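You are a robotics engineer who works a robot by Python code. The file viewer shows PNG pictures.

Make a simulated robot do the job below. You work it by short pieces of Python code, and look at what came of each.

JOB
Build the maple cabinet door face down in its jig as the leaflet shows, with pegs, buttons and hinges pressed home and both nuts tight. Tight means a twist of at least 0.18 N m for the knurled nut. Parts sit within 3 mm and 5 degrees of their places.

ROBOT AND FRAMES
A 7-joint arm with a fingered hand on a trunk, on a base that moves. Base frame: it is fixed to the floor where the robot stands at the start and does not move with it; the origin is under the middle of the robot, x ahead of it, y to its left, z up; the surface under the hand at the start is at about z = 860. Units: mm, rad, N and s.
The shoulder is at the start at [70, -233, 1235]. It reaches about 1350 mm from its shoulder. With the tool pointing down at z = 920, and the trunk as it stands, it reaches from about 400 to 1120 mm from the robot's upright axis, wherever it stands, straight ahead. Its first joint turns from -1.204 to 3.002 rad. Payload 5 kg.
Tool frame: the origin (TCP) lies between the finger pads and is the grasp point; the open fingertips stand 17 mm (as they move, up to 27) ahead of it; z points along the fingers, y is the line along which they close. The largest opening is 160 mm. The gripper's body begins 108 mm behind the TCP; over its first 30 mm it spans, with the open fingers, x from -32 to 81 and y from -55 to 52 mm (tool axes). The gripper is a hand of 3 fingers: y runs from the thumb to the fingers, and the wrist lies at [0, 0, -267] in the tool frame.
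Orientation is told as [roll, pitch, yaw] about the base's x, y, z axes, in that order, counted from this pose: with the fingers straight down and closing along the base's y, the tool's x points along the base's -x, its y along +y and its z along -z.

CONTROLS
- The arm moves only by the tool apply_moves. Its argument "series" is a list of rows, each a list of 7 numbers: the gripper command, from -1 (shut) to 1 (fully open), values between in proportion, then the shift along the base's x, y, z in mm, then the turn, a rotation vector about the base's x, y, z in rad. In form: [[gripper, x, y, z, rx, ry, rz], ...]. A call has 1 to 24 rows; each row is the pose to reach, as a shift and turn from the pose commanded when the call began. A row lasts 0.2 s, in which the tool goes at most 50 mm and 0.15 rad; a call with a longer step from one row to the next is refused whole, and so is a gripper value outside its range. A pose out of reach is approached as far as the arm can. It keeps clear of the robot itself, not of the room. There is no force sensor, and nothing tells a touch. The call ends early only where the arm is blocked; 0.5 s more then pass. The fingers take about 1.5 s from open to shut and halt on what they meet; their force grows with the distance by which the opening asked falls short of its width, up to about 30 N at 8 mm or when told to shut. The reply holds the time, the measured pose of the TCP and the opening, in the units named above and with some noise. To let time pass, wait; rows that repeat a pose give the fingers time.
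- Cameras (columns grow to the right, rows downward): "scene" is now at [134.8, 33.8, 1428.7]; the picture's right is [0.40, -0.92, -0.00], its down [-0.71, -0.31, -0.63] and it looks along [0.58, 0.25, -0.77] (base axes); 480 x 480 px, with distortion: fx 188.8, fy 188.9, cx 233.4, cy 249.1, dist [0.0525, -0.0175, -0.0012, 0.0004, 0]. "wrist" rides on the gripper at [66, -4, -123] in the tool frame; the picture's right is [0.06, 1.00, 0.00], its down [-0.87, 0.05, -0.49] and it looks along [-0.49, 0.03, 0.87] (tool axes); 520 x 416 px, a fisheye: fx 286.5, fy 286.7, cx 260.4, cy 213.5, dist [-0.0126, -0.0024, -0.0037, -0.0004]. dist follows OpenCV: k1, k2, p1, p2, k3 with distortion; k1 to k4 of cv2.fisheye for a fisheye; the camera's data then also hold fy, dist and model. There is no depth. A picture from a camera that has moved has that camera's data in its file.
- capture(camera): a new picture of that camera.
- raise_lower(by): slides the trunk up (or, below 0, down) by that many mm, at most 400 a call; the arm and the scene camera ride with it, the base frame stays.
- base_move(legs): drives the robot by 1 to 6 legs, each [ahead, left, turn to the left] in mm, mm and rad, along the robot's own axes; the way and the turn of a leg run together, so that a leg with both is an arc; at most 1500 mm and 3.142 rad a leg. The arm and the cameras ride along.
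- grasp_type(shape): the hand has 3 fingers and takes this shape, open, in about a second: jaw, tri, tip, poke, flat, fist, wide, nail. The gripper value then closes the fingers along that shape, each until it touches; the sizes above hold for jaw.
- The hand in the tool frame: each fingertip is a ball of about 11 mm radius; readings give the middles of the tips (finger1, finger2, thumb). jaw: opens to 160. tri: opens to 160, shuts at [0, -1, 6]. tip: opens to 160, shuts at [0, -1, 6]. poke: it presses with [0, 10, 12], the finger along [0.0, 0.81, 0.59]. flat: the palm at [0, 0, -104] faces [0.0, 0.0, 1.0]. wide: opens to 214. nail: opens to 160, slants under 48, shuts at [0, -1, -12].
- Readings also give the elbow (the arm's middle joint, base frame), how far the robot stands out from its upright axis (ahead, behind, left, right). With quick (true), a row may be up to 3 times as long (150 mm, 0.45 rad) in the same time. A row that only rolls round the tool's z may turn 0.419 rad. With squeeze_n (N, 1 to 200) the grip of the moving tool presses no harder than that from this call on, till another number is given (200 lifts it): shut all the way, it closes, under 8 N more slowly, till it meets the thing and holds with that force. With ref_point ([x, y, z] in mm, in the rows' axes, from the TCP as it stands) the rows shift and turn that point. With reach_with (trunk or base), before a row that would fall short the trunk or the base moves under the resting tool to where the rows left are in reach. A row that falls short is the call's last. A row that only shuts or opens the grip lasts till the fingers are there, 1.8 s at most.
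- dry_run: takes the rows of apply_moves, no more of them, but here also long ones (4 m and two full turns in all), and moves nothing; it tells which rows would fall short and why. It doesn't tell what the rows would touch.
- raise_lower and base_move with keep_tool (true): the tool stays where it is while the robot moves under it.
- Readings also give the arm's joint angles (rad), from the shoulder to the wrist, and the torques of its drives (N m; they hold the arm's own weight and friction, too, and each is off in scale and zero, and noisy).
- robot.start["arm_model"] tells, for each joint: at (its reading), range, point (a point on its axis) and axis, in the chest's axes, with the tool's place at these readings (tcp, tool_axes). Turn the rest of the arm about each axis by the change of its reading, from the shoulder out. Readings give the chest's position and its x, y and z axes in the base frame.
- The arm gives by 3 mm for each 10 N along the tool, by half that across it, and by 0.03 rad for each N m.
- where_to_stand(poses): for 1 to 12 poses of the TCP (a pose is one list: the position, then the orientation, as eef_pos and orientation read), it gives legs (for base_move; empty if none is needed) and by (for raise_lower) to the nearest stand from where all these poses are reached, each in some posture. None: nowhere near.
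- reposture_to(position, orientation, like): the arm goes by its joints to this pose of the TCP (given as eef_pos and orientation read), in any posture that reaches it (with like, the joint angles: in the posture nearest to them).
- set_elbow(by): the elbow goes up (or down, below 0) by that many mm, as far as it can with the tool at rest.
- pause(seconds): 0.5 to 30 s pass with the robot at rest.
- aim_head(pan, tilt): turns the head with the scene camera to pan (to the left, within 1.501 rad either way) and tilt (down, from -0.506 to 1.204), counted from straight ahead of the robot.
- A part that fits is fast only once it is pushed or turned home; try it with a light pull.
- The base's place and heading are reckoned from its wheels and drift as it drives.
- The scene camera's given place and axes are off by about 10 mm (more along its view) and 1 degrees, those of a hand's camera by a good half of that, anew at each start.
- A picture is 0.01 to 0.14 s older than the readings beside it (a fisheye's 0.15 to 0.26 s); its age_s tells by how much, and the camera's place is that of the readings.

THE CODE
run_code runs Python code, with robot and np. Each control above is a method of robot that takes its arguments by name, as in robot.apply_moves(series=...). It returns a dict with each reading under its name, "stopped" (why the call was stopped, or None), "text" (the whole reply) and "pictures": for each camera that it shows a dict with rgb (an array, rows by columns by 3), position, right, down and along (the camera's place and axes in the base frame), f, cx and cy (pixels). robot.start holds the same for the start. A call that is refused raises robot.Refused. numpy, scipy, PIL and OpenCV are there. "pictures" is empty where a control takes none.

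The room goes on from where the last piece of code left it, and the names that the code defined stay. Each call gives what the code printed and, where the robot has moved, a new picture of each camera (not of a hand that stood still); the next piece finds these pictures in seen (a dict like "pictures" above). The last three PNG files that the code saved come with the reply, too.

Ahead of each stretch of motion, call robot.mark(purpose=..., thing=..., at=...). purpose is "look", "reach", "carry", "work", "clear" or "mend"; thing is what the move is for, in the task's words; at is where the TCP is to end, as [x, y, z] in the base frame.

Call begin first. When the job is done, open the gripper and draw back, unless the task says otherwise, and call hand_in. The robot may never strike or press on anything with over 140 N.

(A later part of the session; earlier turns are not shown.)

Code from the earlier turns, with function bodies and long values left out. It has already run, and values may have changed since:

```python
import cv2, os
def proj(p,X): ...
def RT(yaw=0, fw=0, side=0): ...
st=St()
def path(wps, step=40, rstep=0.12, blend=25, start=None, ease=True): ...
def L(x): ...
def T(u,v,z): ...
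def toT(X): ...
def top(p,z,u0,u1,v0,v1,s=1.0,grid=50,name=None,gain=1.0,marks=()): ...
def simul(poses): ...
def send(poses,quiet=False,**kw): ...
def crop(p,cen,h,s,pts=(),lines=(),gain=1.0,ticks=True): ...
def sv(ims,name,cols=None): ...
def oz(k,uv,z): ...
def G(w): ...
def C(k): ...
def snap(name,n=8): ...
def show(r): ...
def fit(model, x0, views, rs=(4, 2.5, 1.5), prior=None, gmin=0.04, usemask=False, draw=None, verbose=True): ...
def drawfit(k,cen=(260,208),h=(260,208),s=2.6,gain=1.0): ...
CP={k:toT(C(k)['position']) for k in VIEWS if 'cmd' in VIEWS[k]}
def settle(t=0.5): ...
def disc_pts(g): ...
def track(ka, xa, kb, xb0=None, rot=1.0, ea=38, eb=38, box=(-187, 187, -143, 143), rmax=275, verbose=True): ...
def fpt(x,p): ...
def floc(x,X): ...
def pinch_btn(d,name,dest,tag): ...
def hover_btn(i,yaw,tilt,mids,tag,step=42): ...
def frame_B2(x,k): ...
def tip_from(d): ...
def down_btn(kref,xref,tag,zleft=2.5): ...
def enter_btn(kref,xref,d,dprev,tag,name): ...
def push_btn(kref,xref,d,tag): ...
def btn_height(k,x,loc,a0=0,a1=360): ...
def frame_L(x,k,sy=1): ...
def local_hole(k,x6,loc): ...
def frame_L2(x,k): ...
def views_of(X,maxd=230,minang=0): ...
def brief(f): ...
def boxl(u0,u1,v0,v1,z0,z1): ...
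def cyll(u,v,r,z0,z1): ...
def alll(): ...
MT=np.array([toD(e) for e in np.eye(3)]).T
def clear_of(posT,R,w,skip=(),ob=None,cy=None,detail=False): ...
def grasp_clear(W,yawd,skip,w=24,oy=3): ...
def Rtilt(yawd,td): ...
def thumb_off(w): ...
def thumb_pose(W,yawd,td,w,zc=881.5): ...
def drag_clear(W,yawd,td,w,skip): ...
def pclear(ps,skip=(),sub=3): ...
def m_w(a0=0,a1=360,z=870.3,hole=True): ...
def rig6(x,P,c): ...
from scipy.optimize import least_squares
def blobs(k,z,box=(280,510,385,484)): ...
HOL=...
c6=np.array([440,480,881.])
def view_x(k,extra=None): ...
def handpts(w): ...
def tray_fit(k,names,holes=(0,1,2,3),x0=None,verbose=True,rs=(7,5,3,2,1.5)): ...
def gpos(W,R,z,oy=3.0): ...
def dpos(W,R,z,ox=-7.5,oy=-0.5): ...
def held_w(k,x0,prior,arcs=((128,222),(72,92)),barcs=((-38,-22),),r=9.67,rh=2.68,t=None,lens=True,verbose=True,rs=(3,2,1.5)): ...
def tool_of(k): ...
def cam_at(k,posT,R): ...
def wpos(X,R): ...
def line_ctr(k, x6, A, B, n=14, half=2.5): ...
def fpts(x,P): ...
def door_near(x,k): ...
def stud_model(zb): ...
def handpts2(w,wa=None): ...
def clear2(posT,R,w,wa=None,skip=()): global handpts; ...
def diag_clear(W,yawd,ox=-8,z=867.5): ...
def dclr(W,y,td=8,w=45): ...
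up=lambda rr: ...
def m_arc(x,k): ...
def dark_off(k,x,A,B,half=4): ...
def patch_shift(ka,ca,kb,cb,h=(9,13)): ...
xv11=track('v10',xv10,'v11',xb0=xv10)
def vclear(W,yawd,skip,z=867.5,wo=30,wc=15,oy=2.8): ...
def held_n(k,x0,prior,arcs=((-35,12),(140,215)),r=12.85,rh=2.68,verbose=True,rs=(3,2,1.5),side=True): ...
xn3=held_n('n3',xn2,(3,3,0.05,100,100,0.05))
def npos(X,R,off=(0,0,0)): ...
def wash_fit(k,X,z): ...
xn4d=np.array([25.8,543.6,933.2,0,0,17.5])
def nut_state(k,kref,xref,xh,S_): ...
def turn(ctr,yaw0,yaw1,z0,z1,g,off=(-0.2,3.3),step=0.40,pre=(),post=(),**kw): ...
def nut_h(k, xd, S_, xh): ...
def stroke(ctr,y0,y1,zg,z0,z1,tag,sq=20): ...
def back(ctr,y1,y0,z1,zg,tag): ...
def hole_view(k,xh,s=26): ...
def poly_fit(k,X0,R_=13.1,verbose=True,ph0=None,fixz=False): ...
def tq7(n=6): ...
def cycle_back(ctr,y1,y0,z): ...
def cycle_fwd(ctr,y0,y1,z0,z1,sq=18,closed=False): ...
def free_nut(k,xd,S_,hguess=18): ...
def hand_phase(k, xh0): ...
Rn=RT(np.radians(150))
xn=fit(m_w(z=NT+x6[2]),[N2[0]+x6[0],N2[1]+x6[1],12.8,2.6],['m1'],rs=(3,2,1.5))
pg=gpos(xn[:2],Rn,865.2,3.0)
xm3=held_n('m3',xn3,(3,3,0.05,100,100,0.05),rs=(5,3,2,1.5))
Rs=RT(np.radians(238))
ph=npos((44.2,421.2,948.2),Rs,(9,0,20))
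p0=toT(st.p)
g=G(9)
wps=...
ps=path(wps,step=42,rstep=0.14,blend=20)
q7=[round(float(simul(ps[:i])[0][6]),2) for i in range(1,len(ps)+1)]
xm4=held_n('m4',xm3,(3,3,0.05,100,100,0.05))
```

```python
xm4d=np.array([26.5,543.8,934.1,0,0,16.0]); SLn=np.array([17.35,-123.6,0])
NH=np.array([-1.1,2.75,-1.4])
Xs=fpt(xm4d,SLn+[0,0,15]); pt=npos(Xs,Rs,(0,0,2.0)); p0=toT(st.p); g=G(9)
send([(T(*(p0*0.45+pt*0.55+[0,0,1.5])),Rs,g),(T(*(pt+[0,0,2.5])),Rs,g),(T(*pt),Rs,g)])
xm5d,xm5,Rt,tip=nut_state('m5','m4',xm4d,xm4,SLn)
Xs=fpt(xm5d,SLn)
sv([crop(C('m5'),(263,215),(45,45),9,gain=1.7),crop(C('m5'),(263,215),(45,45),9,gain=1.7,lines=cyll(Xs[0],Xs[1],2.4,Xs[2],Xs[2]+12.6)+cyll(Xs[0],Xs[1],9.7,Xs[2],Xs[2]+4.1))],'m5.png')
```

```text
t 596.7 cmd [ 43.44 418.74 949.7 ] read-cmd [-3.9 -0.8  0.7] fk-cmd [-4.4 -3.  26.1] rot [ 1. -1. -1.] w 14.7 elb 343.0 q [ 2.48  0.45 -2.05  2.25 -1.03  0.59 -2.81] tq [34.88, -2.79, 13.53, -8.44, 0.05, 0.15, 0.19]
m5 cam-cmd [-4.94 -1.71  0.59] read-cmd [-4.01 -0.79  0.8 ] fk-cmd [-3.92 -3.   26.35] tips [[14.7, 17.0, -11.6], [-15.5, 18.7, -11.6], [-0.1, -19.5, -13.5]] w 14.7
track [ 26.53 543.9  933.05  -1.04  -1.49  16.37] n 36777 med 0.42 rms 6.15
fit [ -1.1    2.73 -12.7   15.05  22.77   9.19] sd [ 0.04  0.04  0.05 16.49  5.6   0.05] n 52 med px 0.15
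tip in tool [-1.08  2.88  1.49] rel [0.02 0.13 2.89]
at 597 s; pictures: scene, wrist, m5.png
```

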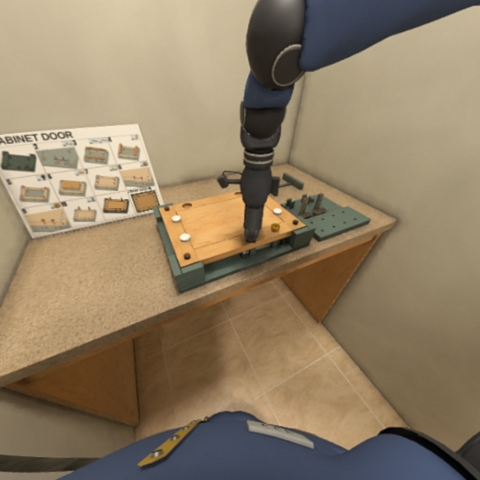

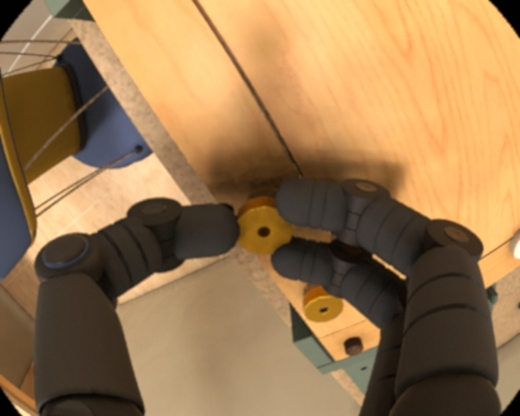

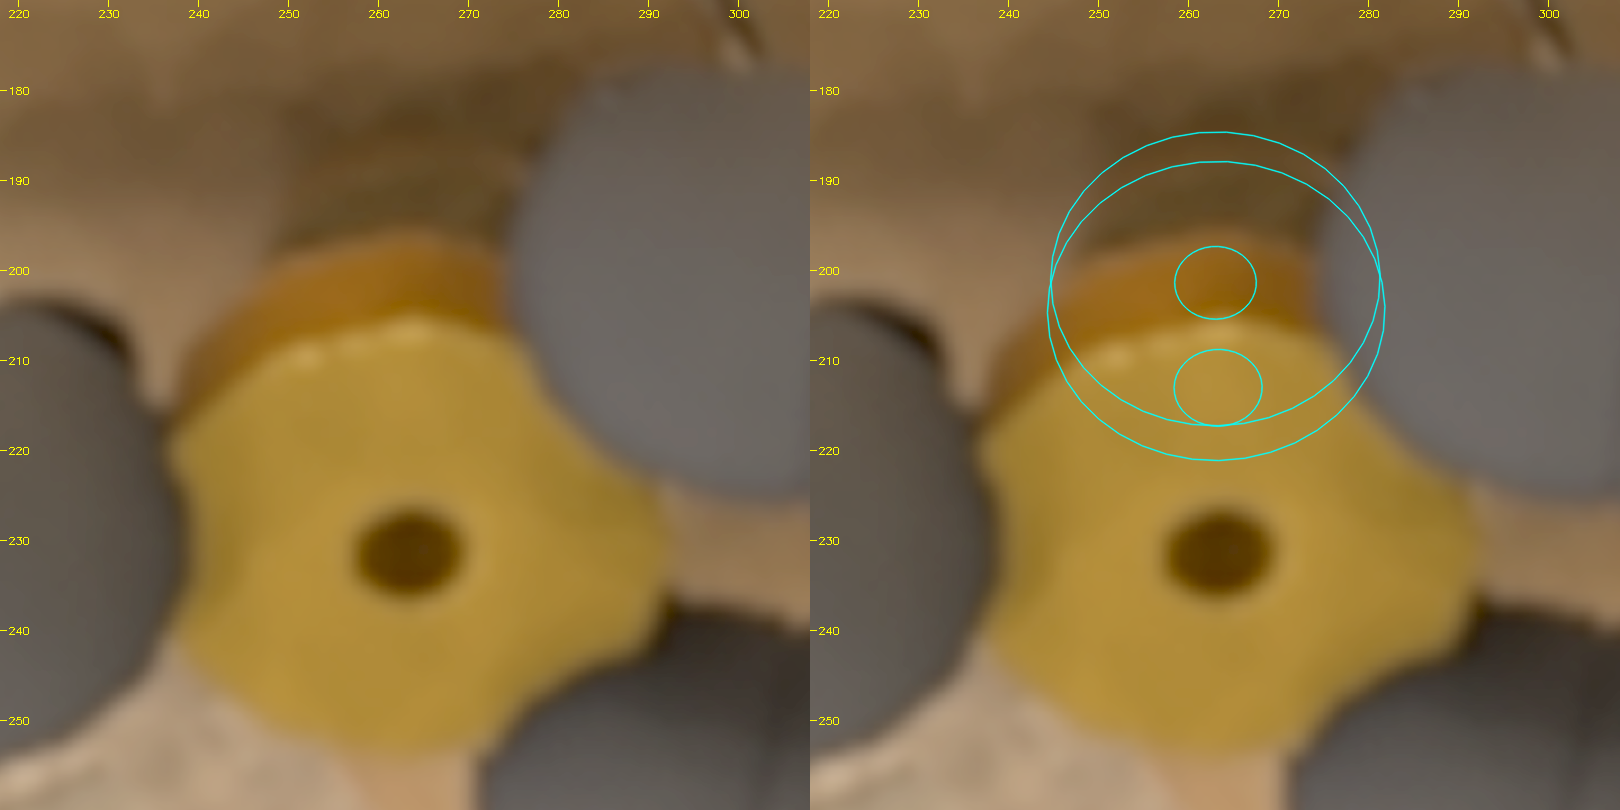

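```python
Xr=fpt(xm5d,np.array([93.5,-123.2,0]))
h=[(z,floc(xm5d,oz('m5',(323.5,310.5),xm5d[2]+z)).round(1)) for z in (14,16,18,20)]; print(h)
sv([crop(C('m5'),(322,303),30,15,gain=1.2),crop(C('m5'),(322,303),30,15,gain=1.2,lines=cyll(Xr[0],Xr[1],9.7,Xr[2],Xr[2]+4.1)+cyll(Xr[0],Xr[1],13,Xr[2]+7.5,Xr[2]+16.8))],'m5b.png')
```

```text
[(14, array([  99.1, -124.9,   13.7])), (16, array([  96.8, -124.4,   15.7])), (18, array([  94.4, -123.8,   17.7])), (20, array([  92.1, -123.3,   19.7]))]
at 597 s; pictures: m5b.png
```

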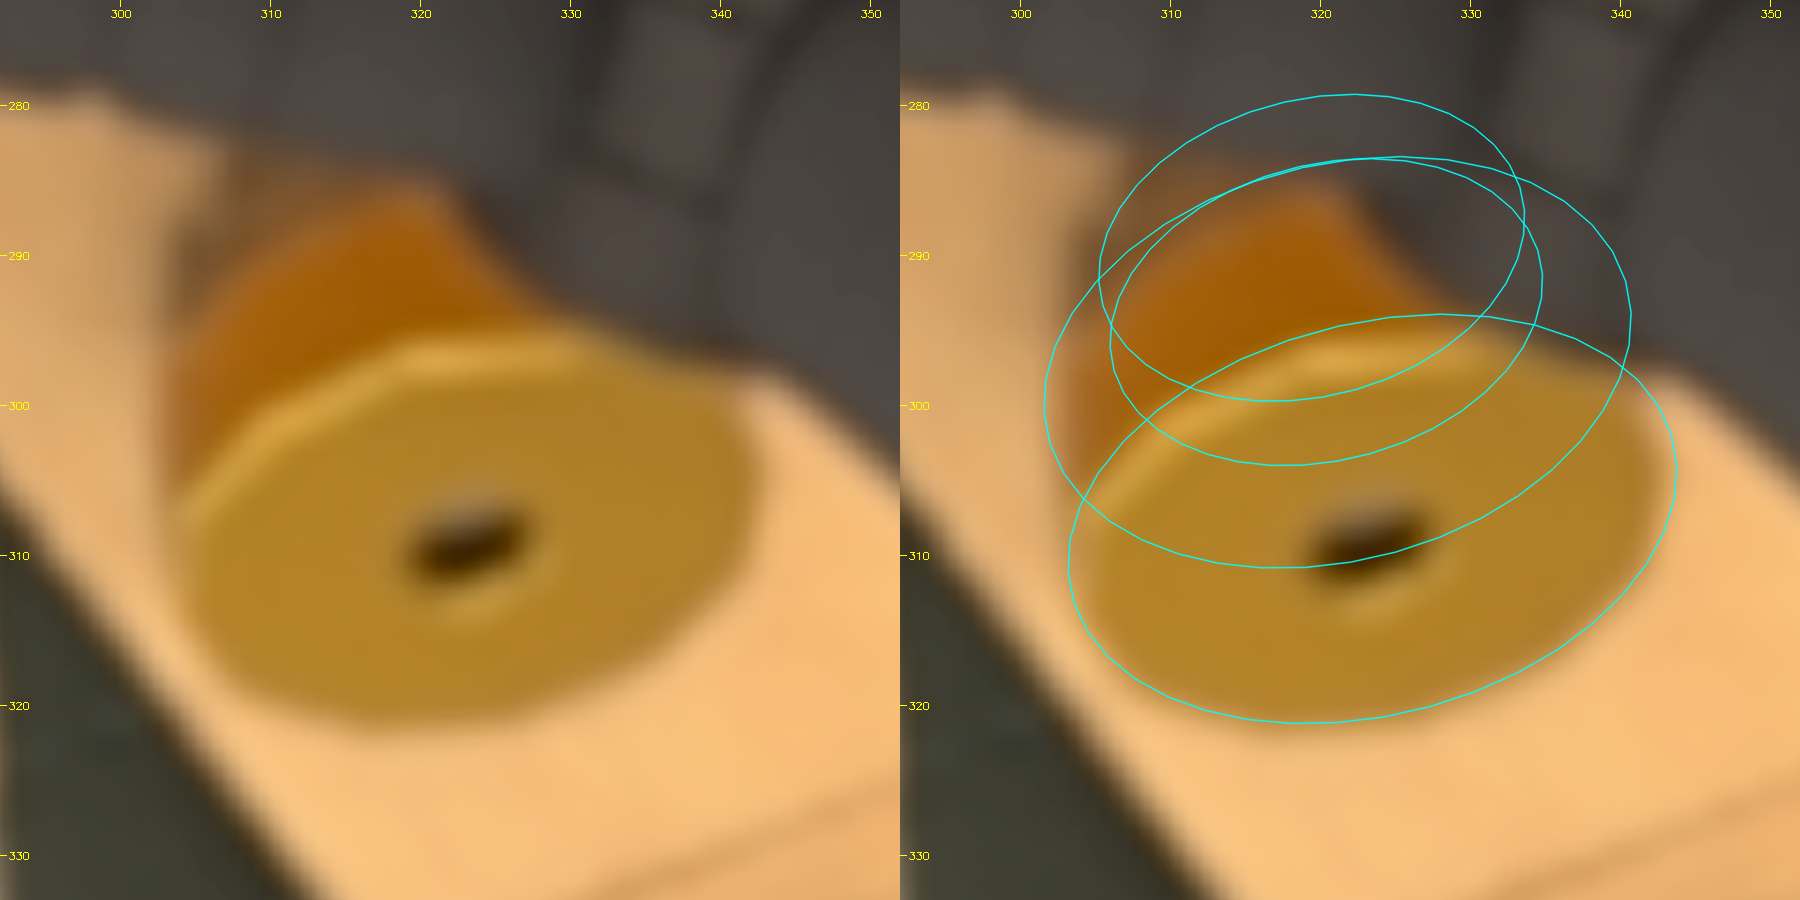

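View /workdir/runs/start0/m5b.png

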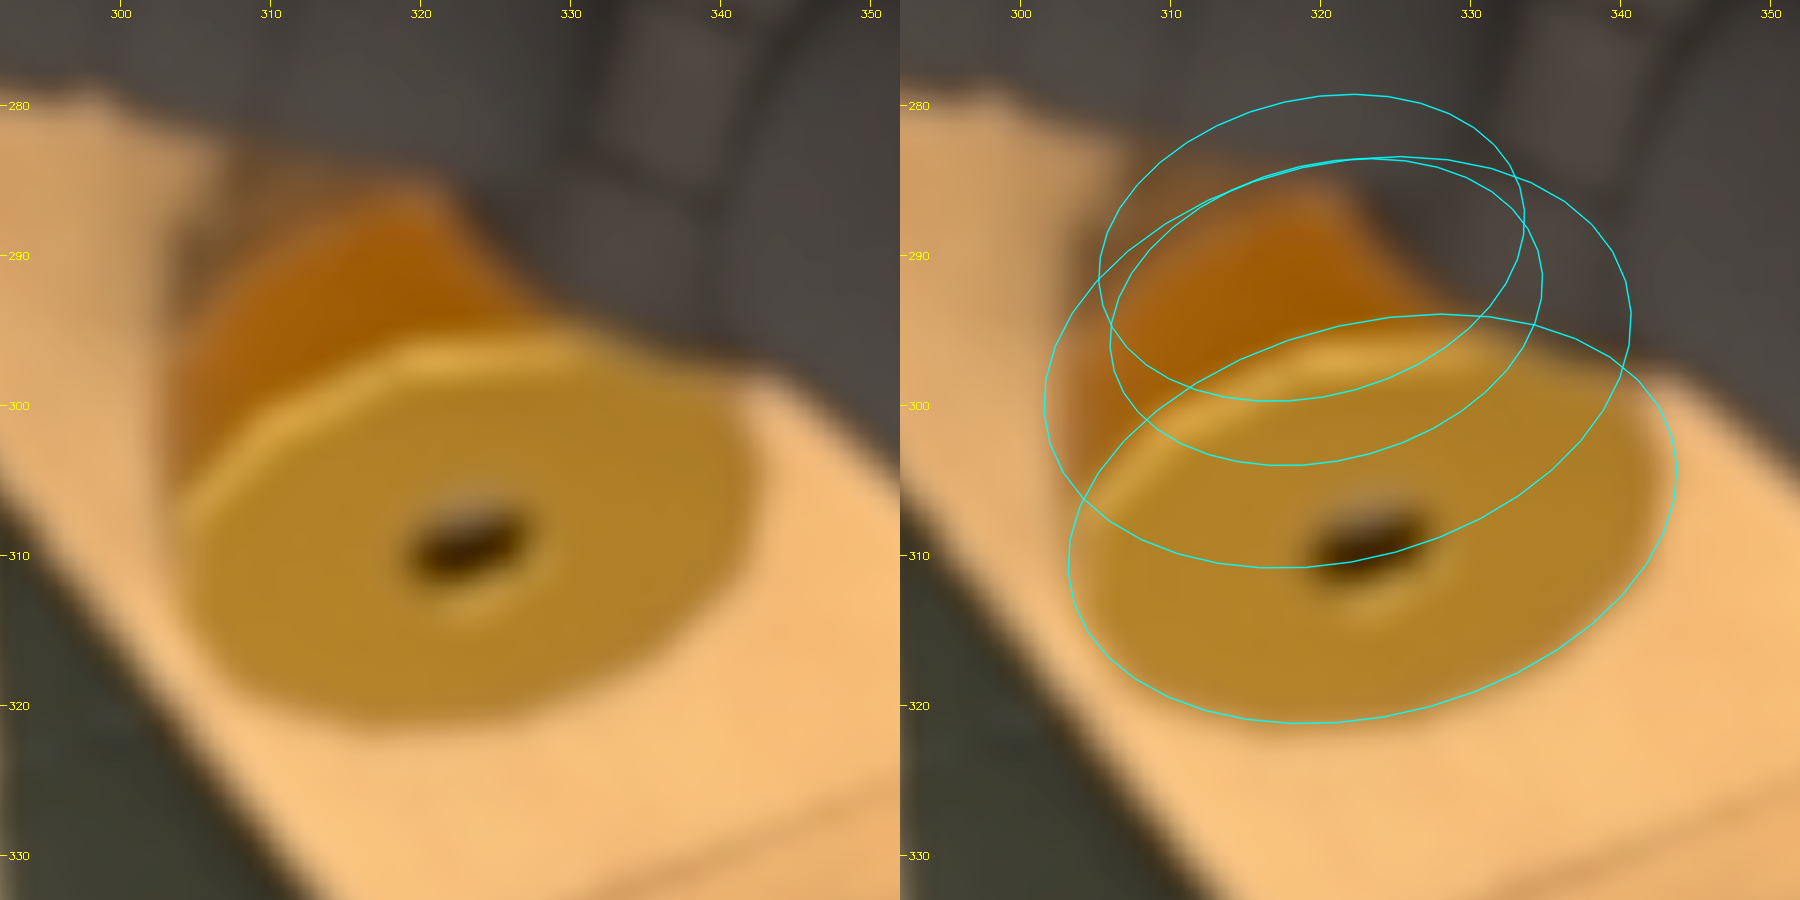

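```python
def cen_px(k,X,r,arc=(0,360)):
    x=fit(m_w(arc[0],arc[1],z=X[2]),[X[0],X[1],r,2.6],[k],rs=(5,3,2,1.5),verbose=False)
    return proj(C(k),T(x[0],x[1],X[2])),x
ks=['w1','w2','w3','w4','w6','w9','v1','v4','n1','m1','e10','q18a','c10','c11','b5','h12','h14','q18','h4']
for k in ks: CP.setdefault(k,toT(C(k)['position']))
OBS=[]
N1o=(472.8,566.6)
vis={'nut2':['w1','w2','w3','w4','w6','w9','v1','v4','n1','m1','b5','c11'],'nut1':['w1','w2','w3','w4','w6','w9','c11','h12','h14','q18'],'wB':['w1','w2','w3','w4','v1','e10','h12','h14','q18','h4','b5']}
P3={'nut2':(472.2,609.8,879.3,12.8),'nut1':(472.8,566.6,879.3,12.8),'wB':(415.2,561.1,872,9.7)}
ims=[]
for n,kk in vis.items():
    for k in kk:
        X=P3[n]; off=np.array([-3.5,1.0,0]) if k[0] in 'hq' else np.zeros(3)
        if (k,n)==('v1','wB'): uv,x=cen_px(k,np.array(X[:3])+off,X[3],(-20,200))
        else: uv,x=cen_px(k,np.array(X[:3])+off,X[3])
        OBS.append((k,n,uv)); im=crop(C(k),uv,22,4,gain=1.3,ticks=False); cv2.drawMarker(im,(int(88+(uv[0]-round(uv[0]))*4),int(88+(uv[1]-round(uv[1]))*4)),(0,255,255),cv2.MARKER_CROSS,10); cv2.putText(im,k,(2,12),0,0.45,(0,255,255)); ims.append(im)
sv(ims,'bund.png',cols=11)
```

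```text
at 597 s; pictures: bund.png
```

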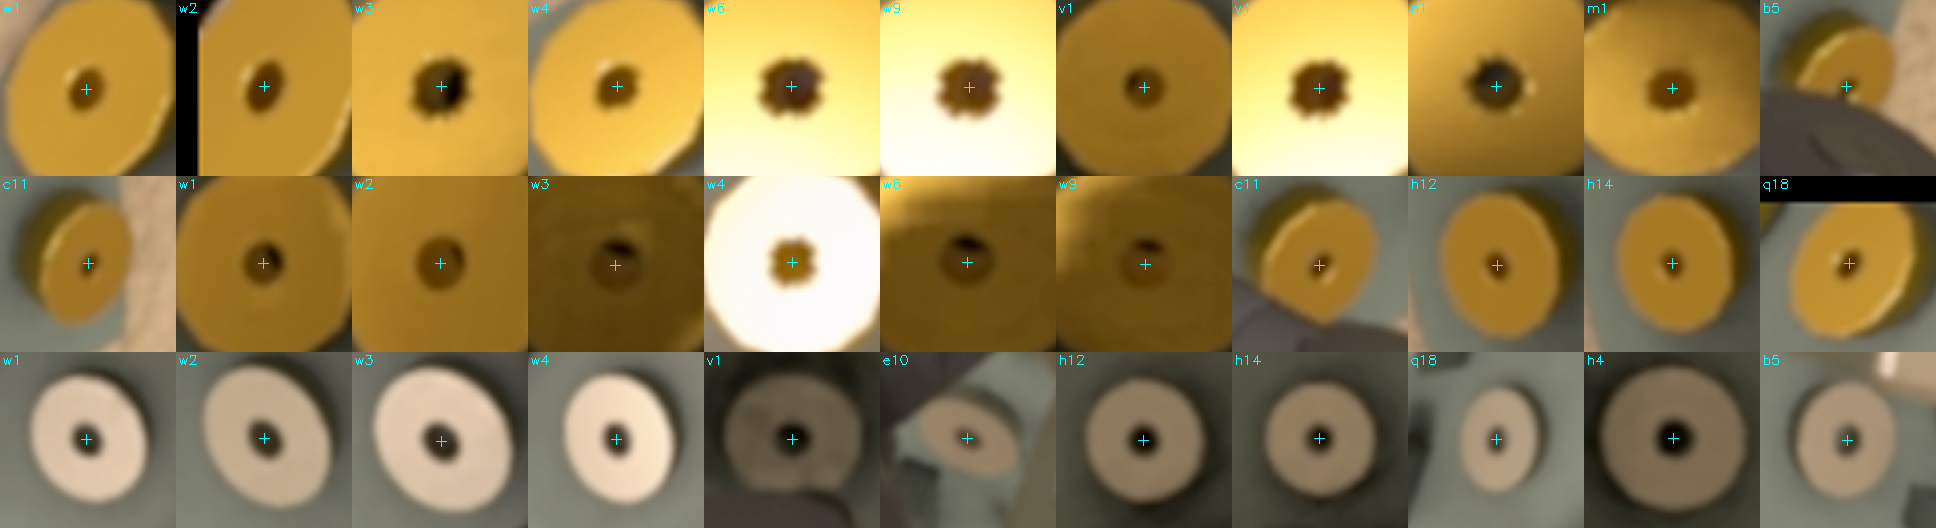

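View /workdir/runs/start0/bund.png

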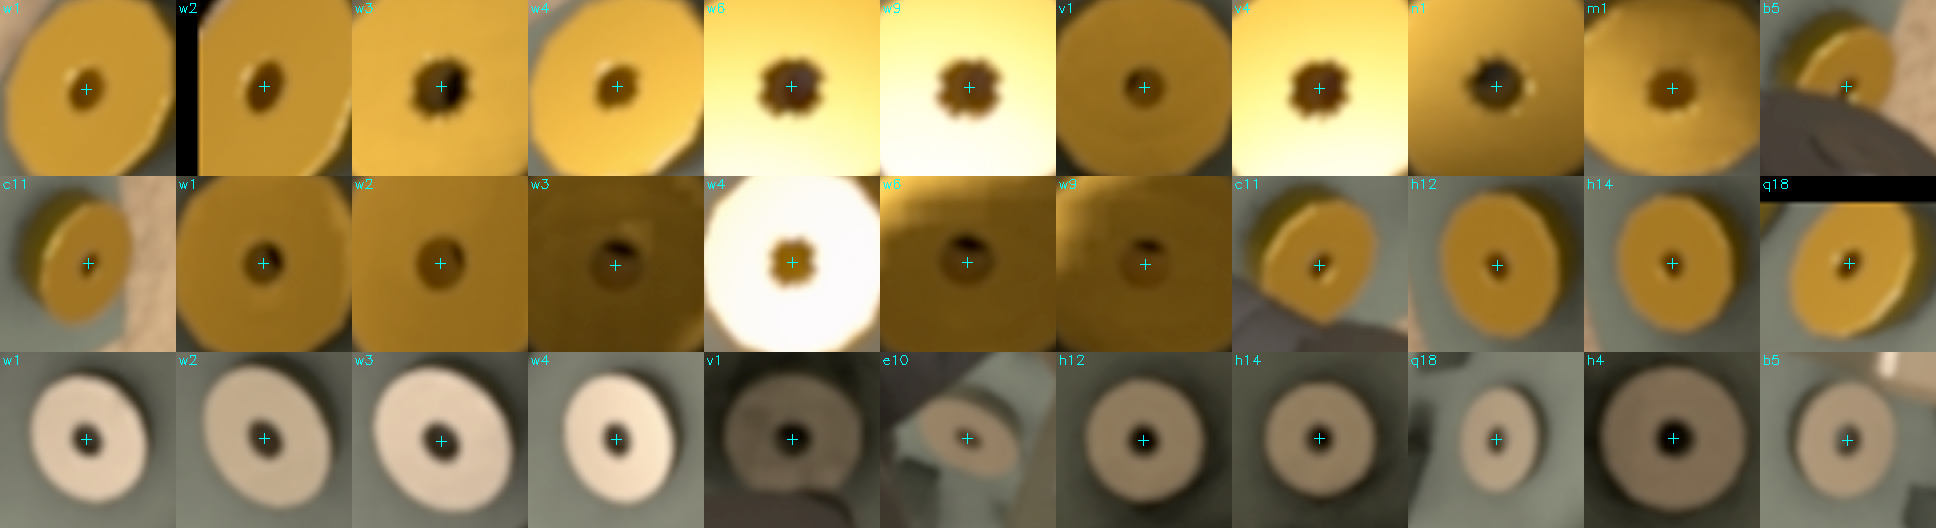

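```python
def view_h(k):
    B=blobs(k,881); pr=[]
    for b in B:
        d=np.hypot(*(HOL[:,:2]-b[:2]).T); i=d.argmin()
        if d[i]<8 and b[2]>38: pr.append((i,proj(C(k),T(b[0],b[1],881))))
    return pr
ks=sorted({o[0] for o in OBS}); PR={k:view_h(k) for k in ks}; print({k:len(v) for k,v in PR.items()})
nm=['nut2','nut1','wB']; nk=len(ks)
def res(v):
    out=[]
    for a,k in enumerate(ks):
        x=v[6*a:6*a+6]
        for i,uv in PR[k]: out+=list((proj(C(k),T(*rig6(x,HOL[i],c6)[0]))-uv)/0.3)
        for kk,n,uv in OBS:
            if kk==k and (k,n)!=('b5','nut2'):
                b=nm.index(n); out+=list((proj(C(k),T(*rig6(x,v[6*nk+3*b:6*nk+3*b+3],c6)[0]))-uv)/0.2)
        out+=list(x/np.array([4,4,3,6,6,6]))
    return np.array(out)
s=least_squares(res,np.r_[np.zeros(6*nk),472,610,879,472,567,879,415,561,872],loss='soft_l1')
cov=np.linalg.inv(s.jac.T@s.jac)
print(s.x[6*nk:].reshape(3,3).round(2),np.sqrt(np.diag(cov))[6*nk:].round(2),np.abs(s.fun).mean())
e=np.zeros(len(s.x)); e[6*nk+2]=0.5;e[6*nk+5]=0.5;e[6*nk+8]=-1; print('nut-washer',e@s.x,np.sqrt(e@cov@e))
```

```text
{'b5': 4, 'c11': 4, 'e10': 5, 'h12': 0, 'h14': 0, 'h4': 0, 'm1': 2, 'n1': 4, 'q18': 2, 'v1': 5, 'v4': 6, 'w1': 7, 'w2': 6, 'w3': 4, 'w4': 5, 'w6': 6, 'w9': 6}
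[[472.12 609.51 878.98]
 [472.87 566.52 879.14]
 [415.22 561.24 872.22]] [0.14 0.18 0.4  0.12 0.15 0.32 0.14 0.13 0.26] 0.19336323759108112
nut-washer 6.837458954870385 0.2193766818212887
at 597 s; pictures: none, as the robot has not moved
```

```python
p0=toT(st.p); g=G(9)
send([(T(*(p0+[0,0,-z])),Rs,g) for z in (2,5.5,8.5,10.2)])
xm6d,xm6,Rt,tip=nut_state('m6','m5',xm5d,xm5,SLn); print(nut_h('m6',xm6d,SLn,xm6))
sv([drawfit('m6',(263,218),(45,45),9,1.6),hole_view('m6',xm6)],'m6.png')
```

```text
t 598.5 cmd [ 43.44 418.74 939.5 ] read-cmd [-2.4  1.4  1.7] fk-cmd [-3.9 -2.4 26.3] rot [ 1. -1. -1.] w 14.6 elb 338.0 q [ 2.47  0.45 -2.07  2.25 -1.01  0.58 -2.81] tq [35.0, -2.72, 13.73, -8.5, 0.04, -0.03, 0.23]
m6 cam-cmd [-3.77 -0.94 -0.58] read-cmd [-2.47  0.26  0.1 ] fk-cmd [-3.8  -2.97 25.7 ] tips [[14.6, 16.1, -12.8], [-15.5, 18.7, -11.6], [-0.1, -19.5, -13.5]] w 14.7
track [ 25.72 543.44 932.39  -9.53  -4.28  16.47] n 35806 med 0.42 rms 8.18
fit [ -0.95   2.44 -12.7   -6.04  30.     9.18] sd [ 0.05  0.04  0.05 18.86  6.49  0.05] n 51 med px 0.18
tip in tool [-0.54  2.16 -9.15] rel [ 0.56 -0.59 -7.75]
(np.float64(19.02), 0.34)
m6 B [14.  2. -0.  0.  1.  1.  1. -0. -0.  0.  7.] R [85. 55. 37. 34. 34. 34. 35. 34. 36. 49. 81.]
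at 599 s; pictures: scene, wrist, m6.png
```

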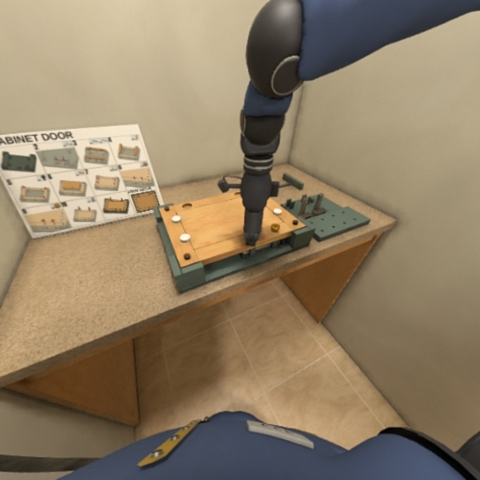

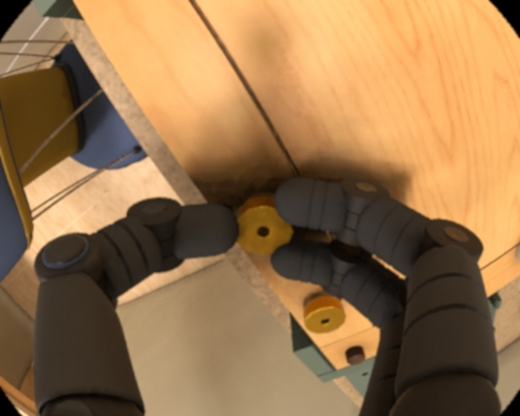

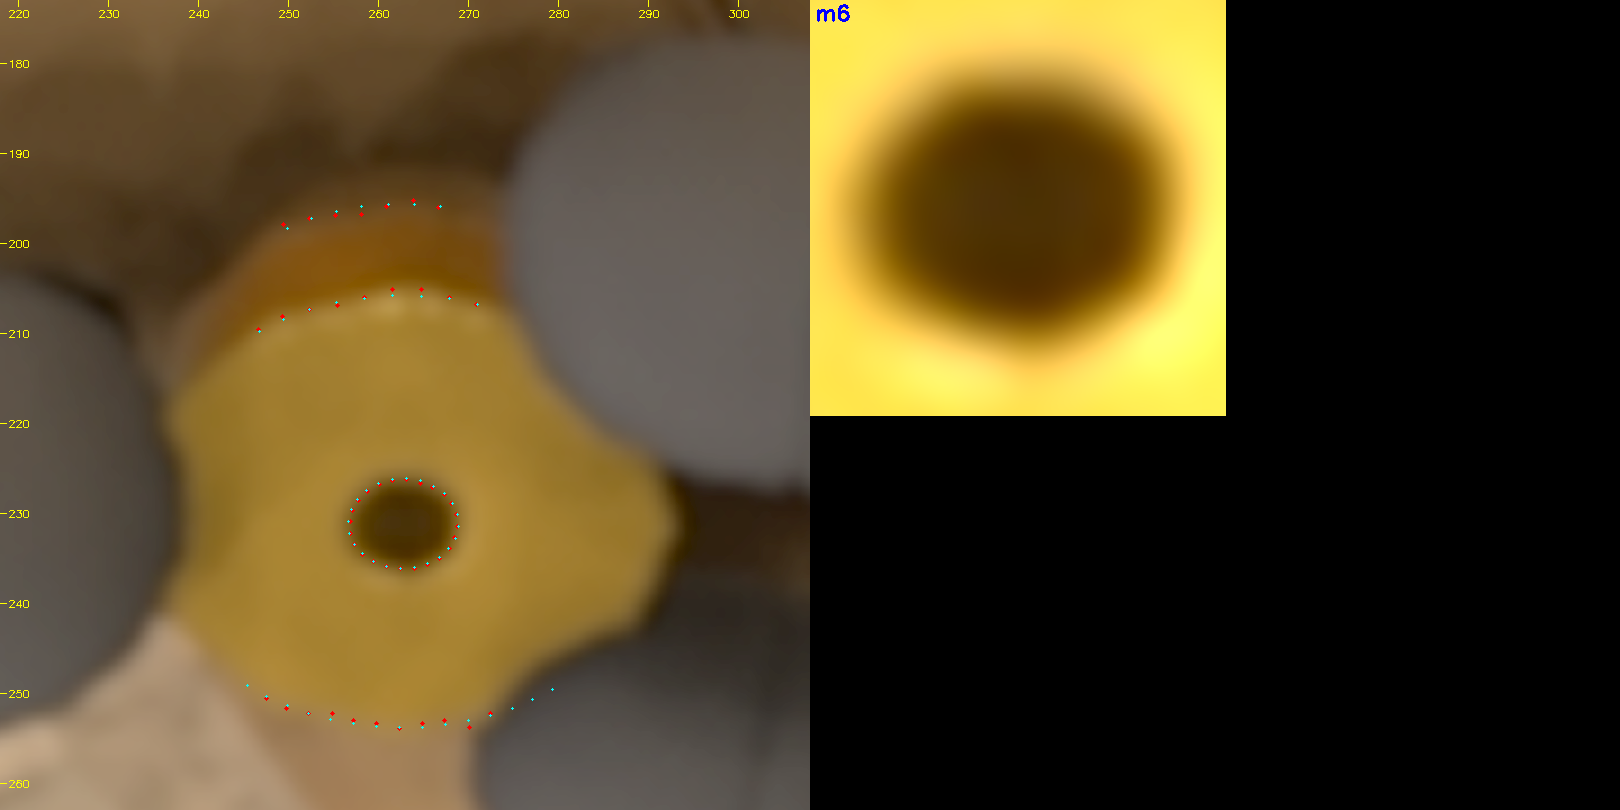

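```python
def turn(ctr,yaw0,yaw1,z0,z1,g,off=(-0.5,3.0),step=0.40,pre=(),post=(),bump=0,**kw):
    tot=np.radians(yaw1-yaw0); n=int(np.ceil(abs(tot)/step+1.0))
    wts=np.ones(n); wts[0]=wts[-1]=0.5; ts=np.cumsum(wts)/wts.sum()
    pb=st.p.copy(); rows=[]
    def row(t,gg,z=None):
        R=RT(np.radians(yaw0)+tot*t); zz=z0+(z1-z0)*t if z is None else z
        if z is None: zz+=bump*np.exp(-((yaw0+(yaw1-yaw0)*t)/55)**2)
        p=T(*(np.array([ctr[0],ctr[1],zz])-(MT@R@np.array([off[0],off[1],0]))*[1,1,0]))
        return [gg,*(p-pb),0,0,tot*t],p,R
    for gg,z in pre: rows.append(row(0,gg,z))
    for t in ts: rows.append(row(t,g))
    for gg,z in post: rows.append(row(1,gg,z))
    r=robot.apply_moves(series=[[float(v) for v in q[0]] for q in rows],**kw)
    st.last=r; st.p=rows[-1][1]; st.R=rows[-1][2]; st.g=rows[-1][0][0]
    if r['stopped']: print('STOPPED',r['text'])
    show(r); return r
def stalled(r):
    f=np.array(r['fingertips']); print('   tips y',f[:,1],'tq7',r['joint torques'][6]); return f[1,1]-f[0,1]>5.5 or r['joint torques'][6]>0.42
ctrL=np.array([45.4,420.7])
print(robot.dry_run(series=[[G(9),0,0,0,0,0,-a] for a in (1,2,3,4,5,np.radians(238+90))])['text'].split('\n')[0])
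robot.mark(purpose='work',thing='second knurled nut (screw it on)',at=L(T(45,418,934.3)))
r=turn(ctrL,238,-90,937.7,936.8,G(7),pre=[(G(8),937.9)],step=0.41,squeeze_n=18); s_=stalled(r)
z=936.0; nst=1
while nst<3 and not s_:
    turn(ctrL,-90,240,z,z,G(26.5),off=(-0.3,2.7),pre=[(G(26.5),z)],step=0.41,bump=3.5)
    r=turn(ctrL,240,-90,z,z-0.8,G(7),pre=[(G(7),z)],step=0.41,squeeze_n=18); s_=stalled(r); z-=0.7; nst+=1
settle(); snap('m7',12); CP['m7']=toT(C('m7')['position'])
xm7=held_n('m7',[-2.5,3,-12.7,0,0,9.2],(3,3,0.05,50,50,0.05),rs=(7,5,3,2,1.5))
sv([drawfit('m7',(263,222),(45,45),9,1.6),hole_view('m7',xm7)],'m7.png')
```

```text
every row is in reach
t 602.9 cmd [ 44.9 417.7 936.8] read-cmd [-3.   0.9  2.3] fk-cmd [-3.7 -2.  27.1] rot [ 0.  2. -0.] w 13.3 elb 382.0 q [ 2.32  0.5  -1.88  2.25 -1.21  0.54  2.89] tq [35.69, -3.42, 12.65, -5.99, -0.95, 0.47, 0.23]
   tips y [ 14.6  18.7 -19.5] tq7 0.23
t 607.8 cmd [ 43.79 418.51 936.  ] read-cmd [-1.7  0.1  1.8] fk-cmd [-3.3 -3.8 25.8] rot [-0.  1.  3.] w 27.0 elb 321.0 q [ 2.52  0.42 -2.15  2.26 -0.92  0.58 -2.83] tq [33.54, -3.24, 12.92, -8.59, -0.1, 0.24, 0.16]
t 612.0 cmd [ 44.9 417.7 935.2] read-cmd [-2.3  1.1  1.2] fk-cmd [-3.7 -2.7 24.1] rot [ 4.  2. -1.] w 13.6 elb 382.0 q [ 2.31  0.51 -1.88  2.26 -1.2   0.53  2.9 ] tq [37.57, -2.94, 13.46, -6.8, -0.71, 0.41, 0.27]
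   tips y [ 17.   16.5 -18.9] tq7 0.27
t 616.9 cmd [ 43.79 418.51 935.3 ] read-cmd [-3.2  0.4  0.6] fk-cmd [-2.5 -2.3 27.1] rot [-2.  0.  4.] w 27.3 elb 321.0 q [ 2.52  0.42 -2.14  2.26 -0.93  0.58 -2.84] tq [34.69, -2.55, 12.93, -8.59, -0.06, 0.25, 0.18]
t 621.1 cmd [ 44.9 417.7 934.5] read-cmd [-2.7  1.6  0. ] fk-cmd [-3.  -2.7 25.6] rot [-1.  2. -5.] w 14.4 elb 386.0 q [ 2.31  0.51 -1.88  2.25 -1.21  0.54  2.9 ] tq [37.93, -3.52, 14.92, -7.93, -0.31, 0.18, 0.23]
   tips y [ 16.5  17.2 -19.3] tq7 0.23
m7 cam-cmd [-2.79  0.5   0.65] read-cmd [-2.72  2.04  0.  ] fk-cmd [-3.11 -2.24 26.09] tips [[15.6, 16.5, -12.5], [-15.0, 17.2, -13.3], [-0.4, -19.3, -12.4]] w 15.1
fit [ -2.4    3.02 -12.72  39.28 -42.44   9.28] sd [ 0.05  0.04  0.06 18.96  7.48  0.13] n 54 med px 0.18
m7 B [20.  6.  7. 14. 12.  6.  2.  0.  0. -0.  9.] R [98. 60. 45. 45. 43. 39. 37. 36. 39. 54. 87.]
at 622 s; pictures: scene, wrist, m7.png
```

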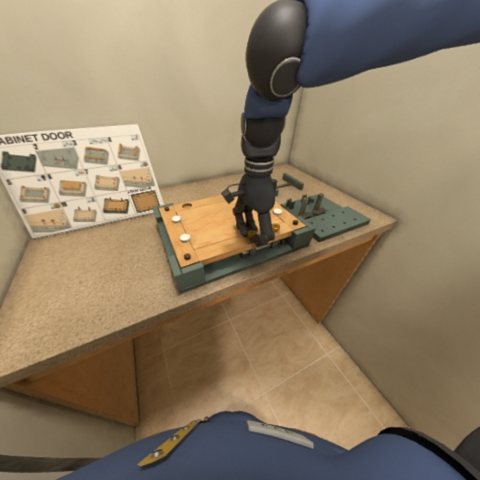

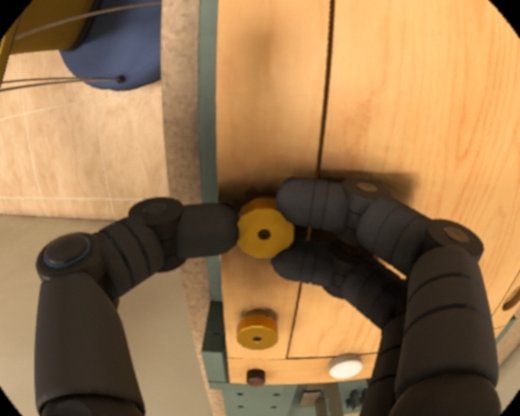

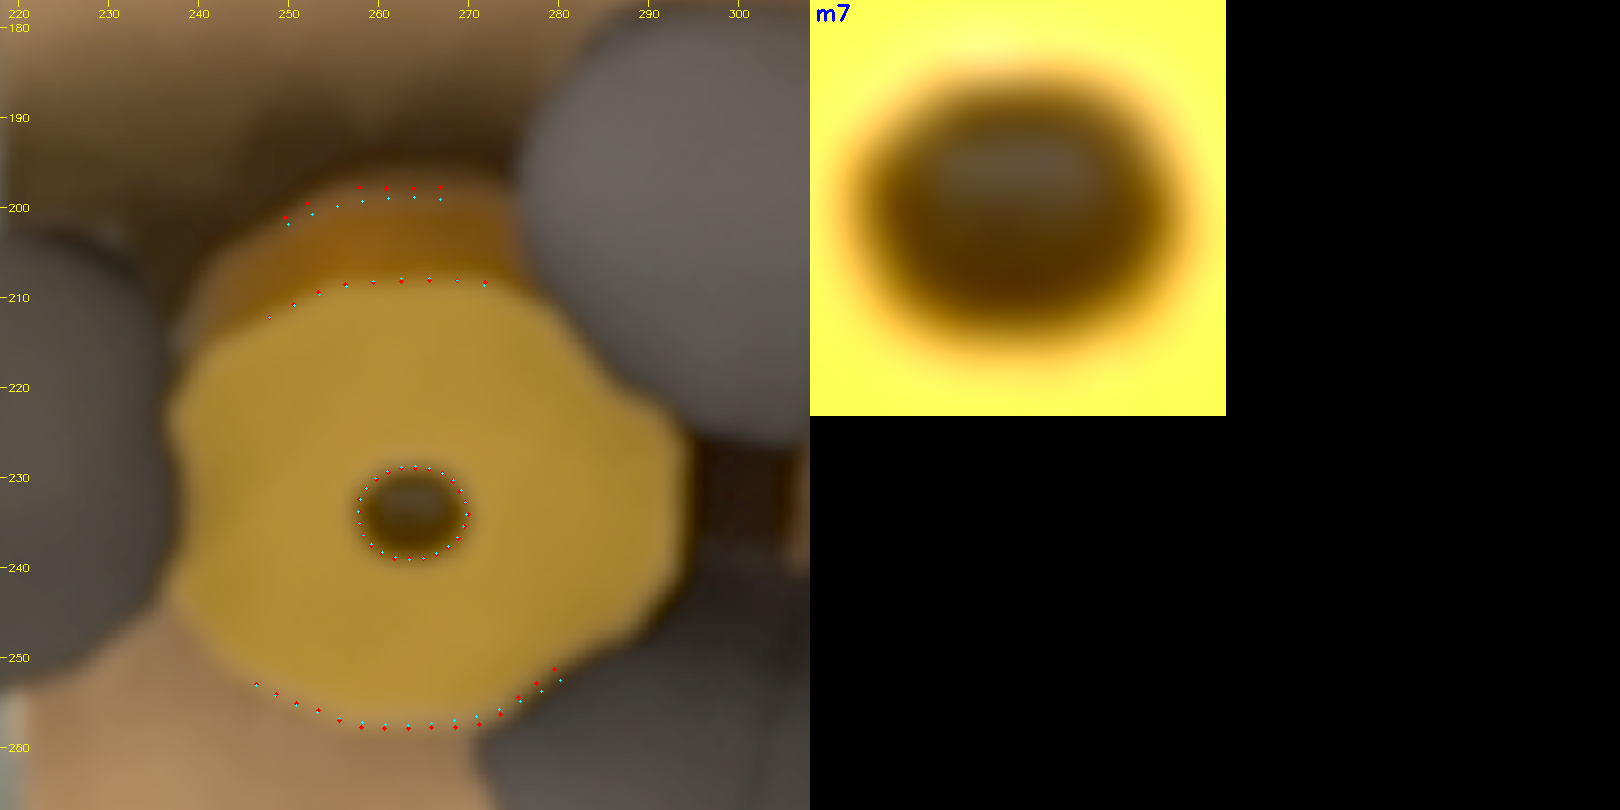

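```python
import inspect
print(toT(st.p), st.g, ctrL)
print({k:v for k,v in st.last.items() if k not in('pictures','text')})
```

```text
[ 44.9 417.7 934.5] -0.9125 [ 45.4 420.7]
{'stopped': None, 'clock': 621.6, 'eef_pos': [405.7, 99.1, 934.5], 'orientation': [-0.004, 0.002, -1.232], 'width': 15.1, 'shape': 'nail', 'fingertips': [[15.6, 16.5, -12.5], [-15.0, 17.2, -13.3], [-0.4, -19.3, -12.4]], 'joint angles': [2.309, 0.506, -1.878, 2.251, -1.213, 0.538, 2.892], 'joint torques': [37.6, -4.1, 14.96, -6.9, -0.4, 0.57, 0.19], 'elbow': [280.4, -308.6, 1396.6], 'trunk travel left (down, up)': [-451.0, 489.0], 'robot x, y, heading': [-132.6, 202.6, -0.079], 'stands out': [631.0, 280.0, 280.0, 565.0], 'chest position': [-128.4, 198.6, 1061.0], 'chest axes': [[0.9967, -0.0813, -0.0039], [0.0813, 0.9967, 0.0029], [0.0036, -0.0032, 1.0]], 'head pan, tilt': [0.0, 0.752]}
at 622 s; pictures: none, as the robot has not moved
```

```python
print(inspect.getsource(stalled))
robot.mark(purpose='work',thing='left knurled nut',at=L(T(45.4,420.7,934)))
z=934.5
turn(ctrL,-90,240,z,z,G(26.5),off=(-0.3,2.7),pre=[(G(26.5),z)],step=0.41,bump=3.5)
r=turn(ctrL,240,75,z,z-0.3,G(7),pre=[(G(7),z)],step=0.41,squeeze_n=18)
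s_=stalled(r); print('stalled',s_)
if not s_:
    r=turn(ctrL,75,-90,z-0.3,z-0.6,G(7),step=0.41,squeeze_n=18)
    s_=stalled(r); print('stalled',s_)
```

```text
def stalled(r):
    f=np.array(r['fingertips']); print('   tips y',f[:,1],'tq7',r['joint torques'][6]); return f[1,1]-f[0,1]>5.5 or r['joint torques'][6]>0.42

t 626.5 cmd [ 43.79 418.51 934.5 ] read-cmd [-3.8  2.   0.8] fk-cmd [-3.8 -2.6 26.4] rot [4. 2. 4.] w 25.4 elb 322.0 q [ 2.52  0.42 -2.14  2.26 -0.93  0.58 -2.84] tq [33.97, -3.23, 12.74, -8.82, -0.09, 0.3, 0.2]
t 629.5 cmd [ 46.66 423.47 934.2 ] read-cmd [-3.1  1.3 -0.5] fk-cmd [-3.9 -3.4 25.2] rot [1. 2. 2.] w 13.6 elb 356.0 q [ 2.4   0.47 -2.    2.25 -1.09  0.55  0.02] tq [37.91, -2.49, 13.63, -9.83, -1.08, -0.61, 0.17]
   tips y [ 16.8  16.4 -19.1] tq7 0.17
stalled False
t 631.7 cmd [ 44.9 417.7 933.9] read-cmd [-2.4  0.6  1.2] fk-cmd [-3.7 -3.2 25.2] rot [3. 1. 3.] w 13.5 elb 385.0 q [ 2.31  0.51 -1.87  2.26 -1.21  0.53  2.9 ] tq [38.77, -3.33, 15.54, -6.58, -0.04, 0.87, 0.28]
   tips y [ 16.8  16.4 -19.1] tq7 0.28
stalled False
at 632 s; pictures: scene, wrist
```

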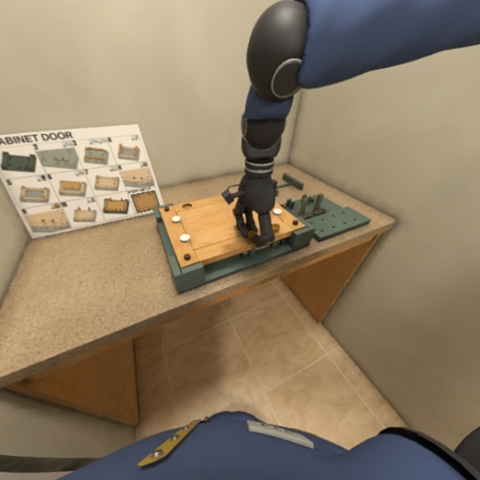

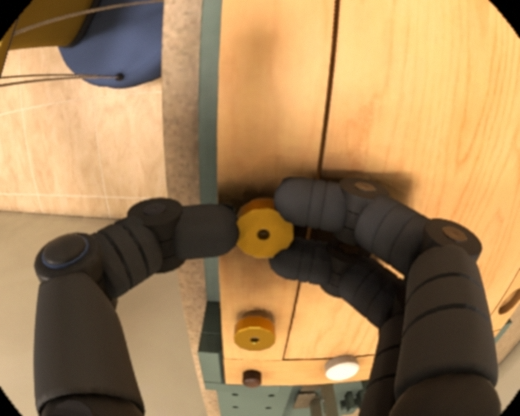

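```python
z=933.9
turn(ctrL,-90,240,z,z,G(26.5),off=(-0.3,2.7),pre=[(G(26.5),z)],step=0.41,bump=3.5)
ys=[240,130,20,-90]; zs=[933.9,933.7,933.5,933.4]
for i in range(3):
    r=turn(ctrL,ys[i],ys[i+1],zs[i],zs[i+1],G(7),pre=[(G(7),z)] if i==0 else (),step=0.41,squeeze_n=18)
    s_=stalled(r); print('stalled',s_,ys[i+1]); ycur=ys[i+1]; zcur=zs[i+1]
    if s_: break
```

```text
t 636.5 cmd [ 43.79 418.51 933.9 ] read-cmd [-0.7  1.   0.3] fk-cmd [-3.4 -3.  26.1] rot [-2.  2.  7.] w 25.5 elb 319.0 q [ 2.52  0.42 -2.15  2.26 -0.93  0.58 -2.83] tq [33.5, -2.26, 14.46, -8.16, -0.69, 0.15, 0.06]
t 639.0 cmd [ 43.85 423.32 933.7 ] read-cmd [-3.2  0.7  0.1] fk-cmd [-4.  -3.5 24.9] rot [4. 3. 2.] w 13.5 elb 345.0 q [ 2.44  0.45 -2.05  2.25 -1.03  0.56 -0.93] tq [36.62, -3.07, 14.06, -10.02, 0.18, -0.42, 0.33]
   tips y [ 15.7  16.6 -19.1] tq7 0.33
stalled False 130
t 640.6 cmd [ 48.39 421.26 933.5 ] read-cmd [-1.7 -0.2  1. ] fk-cmd [-3.9 -2.9 25.3] rot [-0.  3. 10.] w 13.5 elb 373.0 q [ 2.37  0.49 -1.96  2.25 -1.13  0.54  0.96] tq [38.21, -3.76, 15.44, -10.54, -0.1, -1.49, 0.39]
   tips y [ 13.3  18.9 -19.1] tq7 0.39
stalled True 20
at 641 s; pictures: scene, wrist
```

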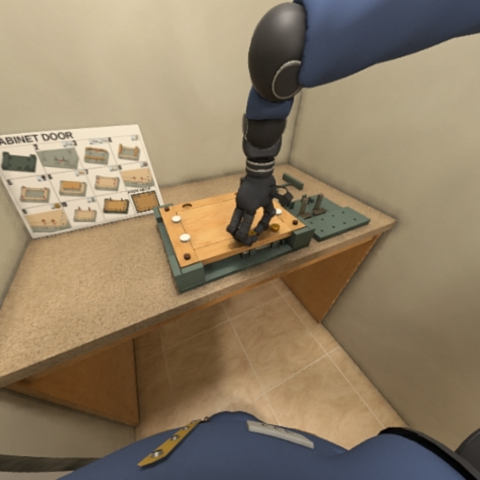

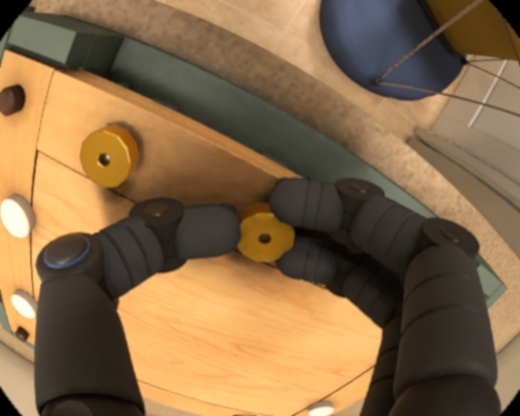

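```python
z=933.5
settle(); snap('nl5a',6); CP['nl5a']=toT(C('nl5a')['position'])
turn(ctrL,20,125,z,z,G(26.5),off=(-0.3,2.7),pre=[(G(26.5),z+0.8)],step=0.41,bump=2.5)
r=turn(ctrL,125,103,z,z,-1,pre=[(-1,z),(-1,z)],step=0.27,squeeze_n=200); stalled(r)
snap('nl5b',6); CP['nl5b']=toT(C('nl5b')['position'])
r=turn(ctrL,103,78,z,z,-1,step=0.27,squeeze_n=200); stalled(r)
snap('nl5c',6); CP['nl5c']=toT(C('nl5c')['position'])
sv([crop(C(k),(264,235),(50,50),5) for k in ['nl5a','nl5b','nl5c']],'nl5',3)
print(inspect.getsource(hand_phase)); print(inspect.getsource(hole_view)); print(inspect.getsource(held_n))
```

```text
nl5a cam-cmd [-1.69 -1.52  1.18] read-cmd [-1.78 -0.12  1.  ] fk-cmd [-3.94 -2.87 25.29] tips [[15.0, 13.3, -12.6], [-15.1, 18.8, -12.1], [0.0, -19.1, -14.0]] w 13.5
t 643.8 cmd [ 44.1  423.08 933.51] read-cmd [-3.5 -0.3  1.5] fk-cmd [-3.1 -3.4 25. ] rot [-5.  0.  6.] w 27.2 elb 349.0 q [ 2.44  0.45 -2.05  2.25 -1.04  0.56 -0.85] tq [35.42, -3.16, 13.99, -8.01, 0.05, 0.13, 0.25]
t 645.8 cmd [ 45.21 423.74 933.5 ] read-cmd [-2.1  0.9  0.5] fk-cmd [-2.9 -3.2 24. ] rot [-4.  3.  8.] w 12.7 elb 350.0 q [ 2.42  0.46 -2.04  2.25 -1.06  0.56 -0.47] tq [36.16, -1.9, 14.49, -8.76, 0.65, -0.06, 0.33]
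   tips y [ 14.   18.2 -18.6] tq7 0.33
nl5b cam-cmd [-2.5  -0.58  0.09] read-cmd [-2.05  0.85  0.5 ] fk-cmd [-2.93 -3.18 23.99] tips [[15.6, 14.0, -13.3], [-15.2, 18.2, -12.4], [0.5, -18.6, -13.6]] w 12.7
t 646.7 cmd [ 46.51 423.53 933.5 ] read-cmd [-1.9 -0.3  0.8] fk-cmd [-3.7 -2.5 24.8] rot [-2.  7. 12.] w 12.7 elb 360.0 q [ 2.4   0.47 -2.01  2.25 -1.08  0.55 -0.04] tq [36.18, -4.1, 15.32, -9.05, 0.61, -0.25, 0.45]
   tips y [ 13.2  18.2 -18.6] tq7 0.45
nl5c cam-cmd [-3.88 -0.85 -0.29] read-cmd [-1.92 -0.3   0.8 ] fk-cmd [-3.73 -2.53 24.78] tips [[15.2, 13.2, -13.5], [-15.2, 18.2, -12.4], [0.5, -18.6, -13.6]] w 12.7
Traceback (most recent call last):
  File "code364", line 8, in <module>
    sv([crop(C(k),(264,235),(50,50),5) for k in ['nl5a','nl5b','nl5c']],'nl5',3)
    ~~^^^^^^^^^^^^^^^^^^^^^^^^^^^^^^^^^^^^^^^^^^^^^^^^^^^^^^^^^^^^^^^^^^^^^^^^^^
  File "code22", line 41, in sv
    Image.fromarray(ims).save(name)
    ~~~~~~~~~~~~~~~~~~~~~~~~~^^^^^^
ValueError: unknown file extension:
at 647 s; pictures: scene, wrist
```

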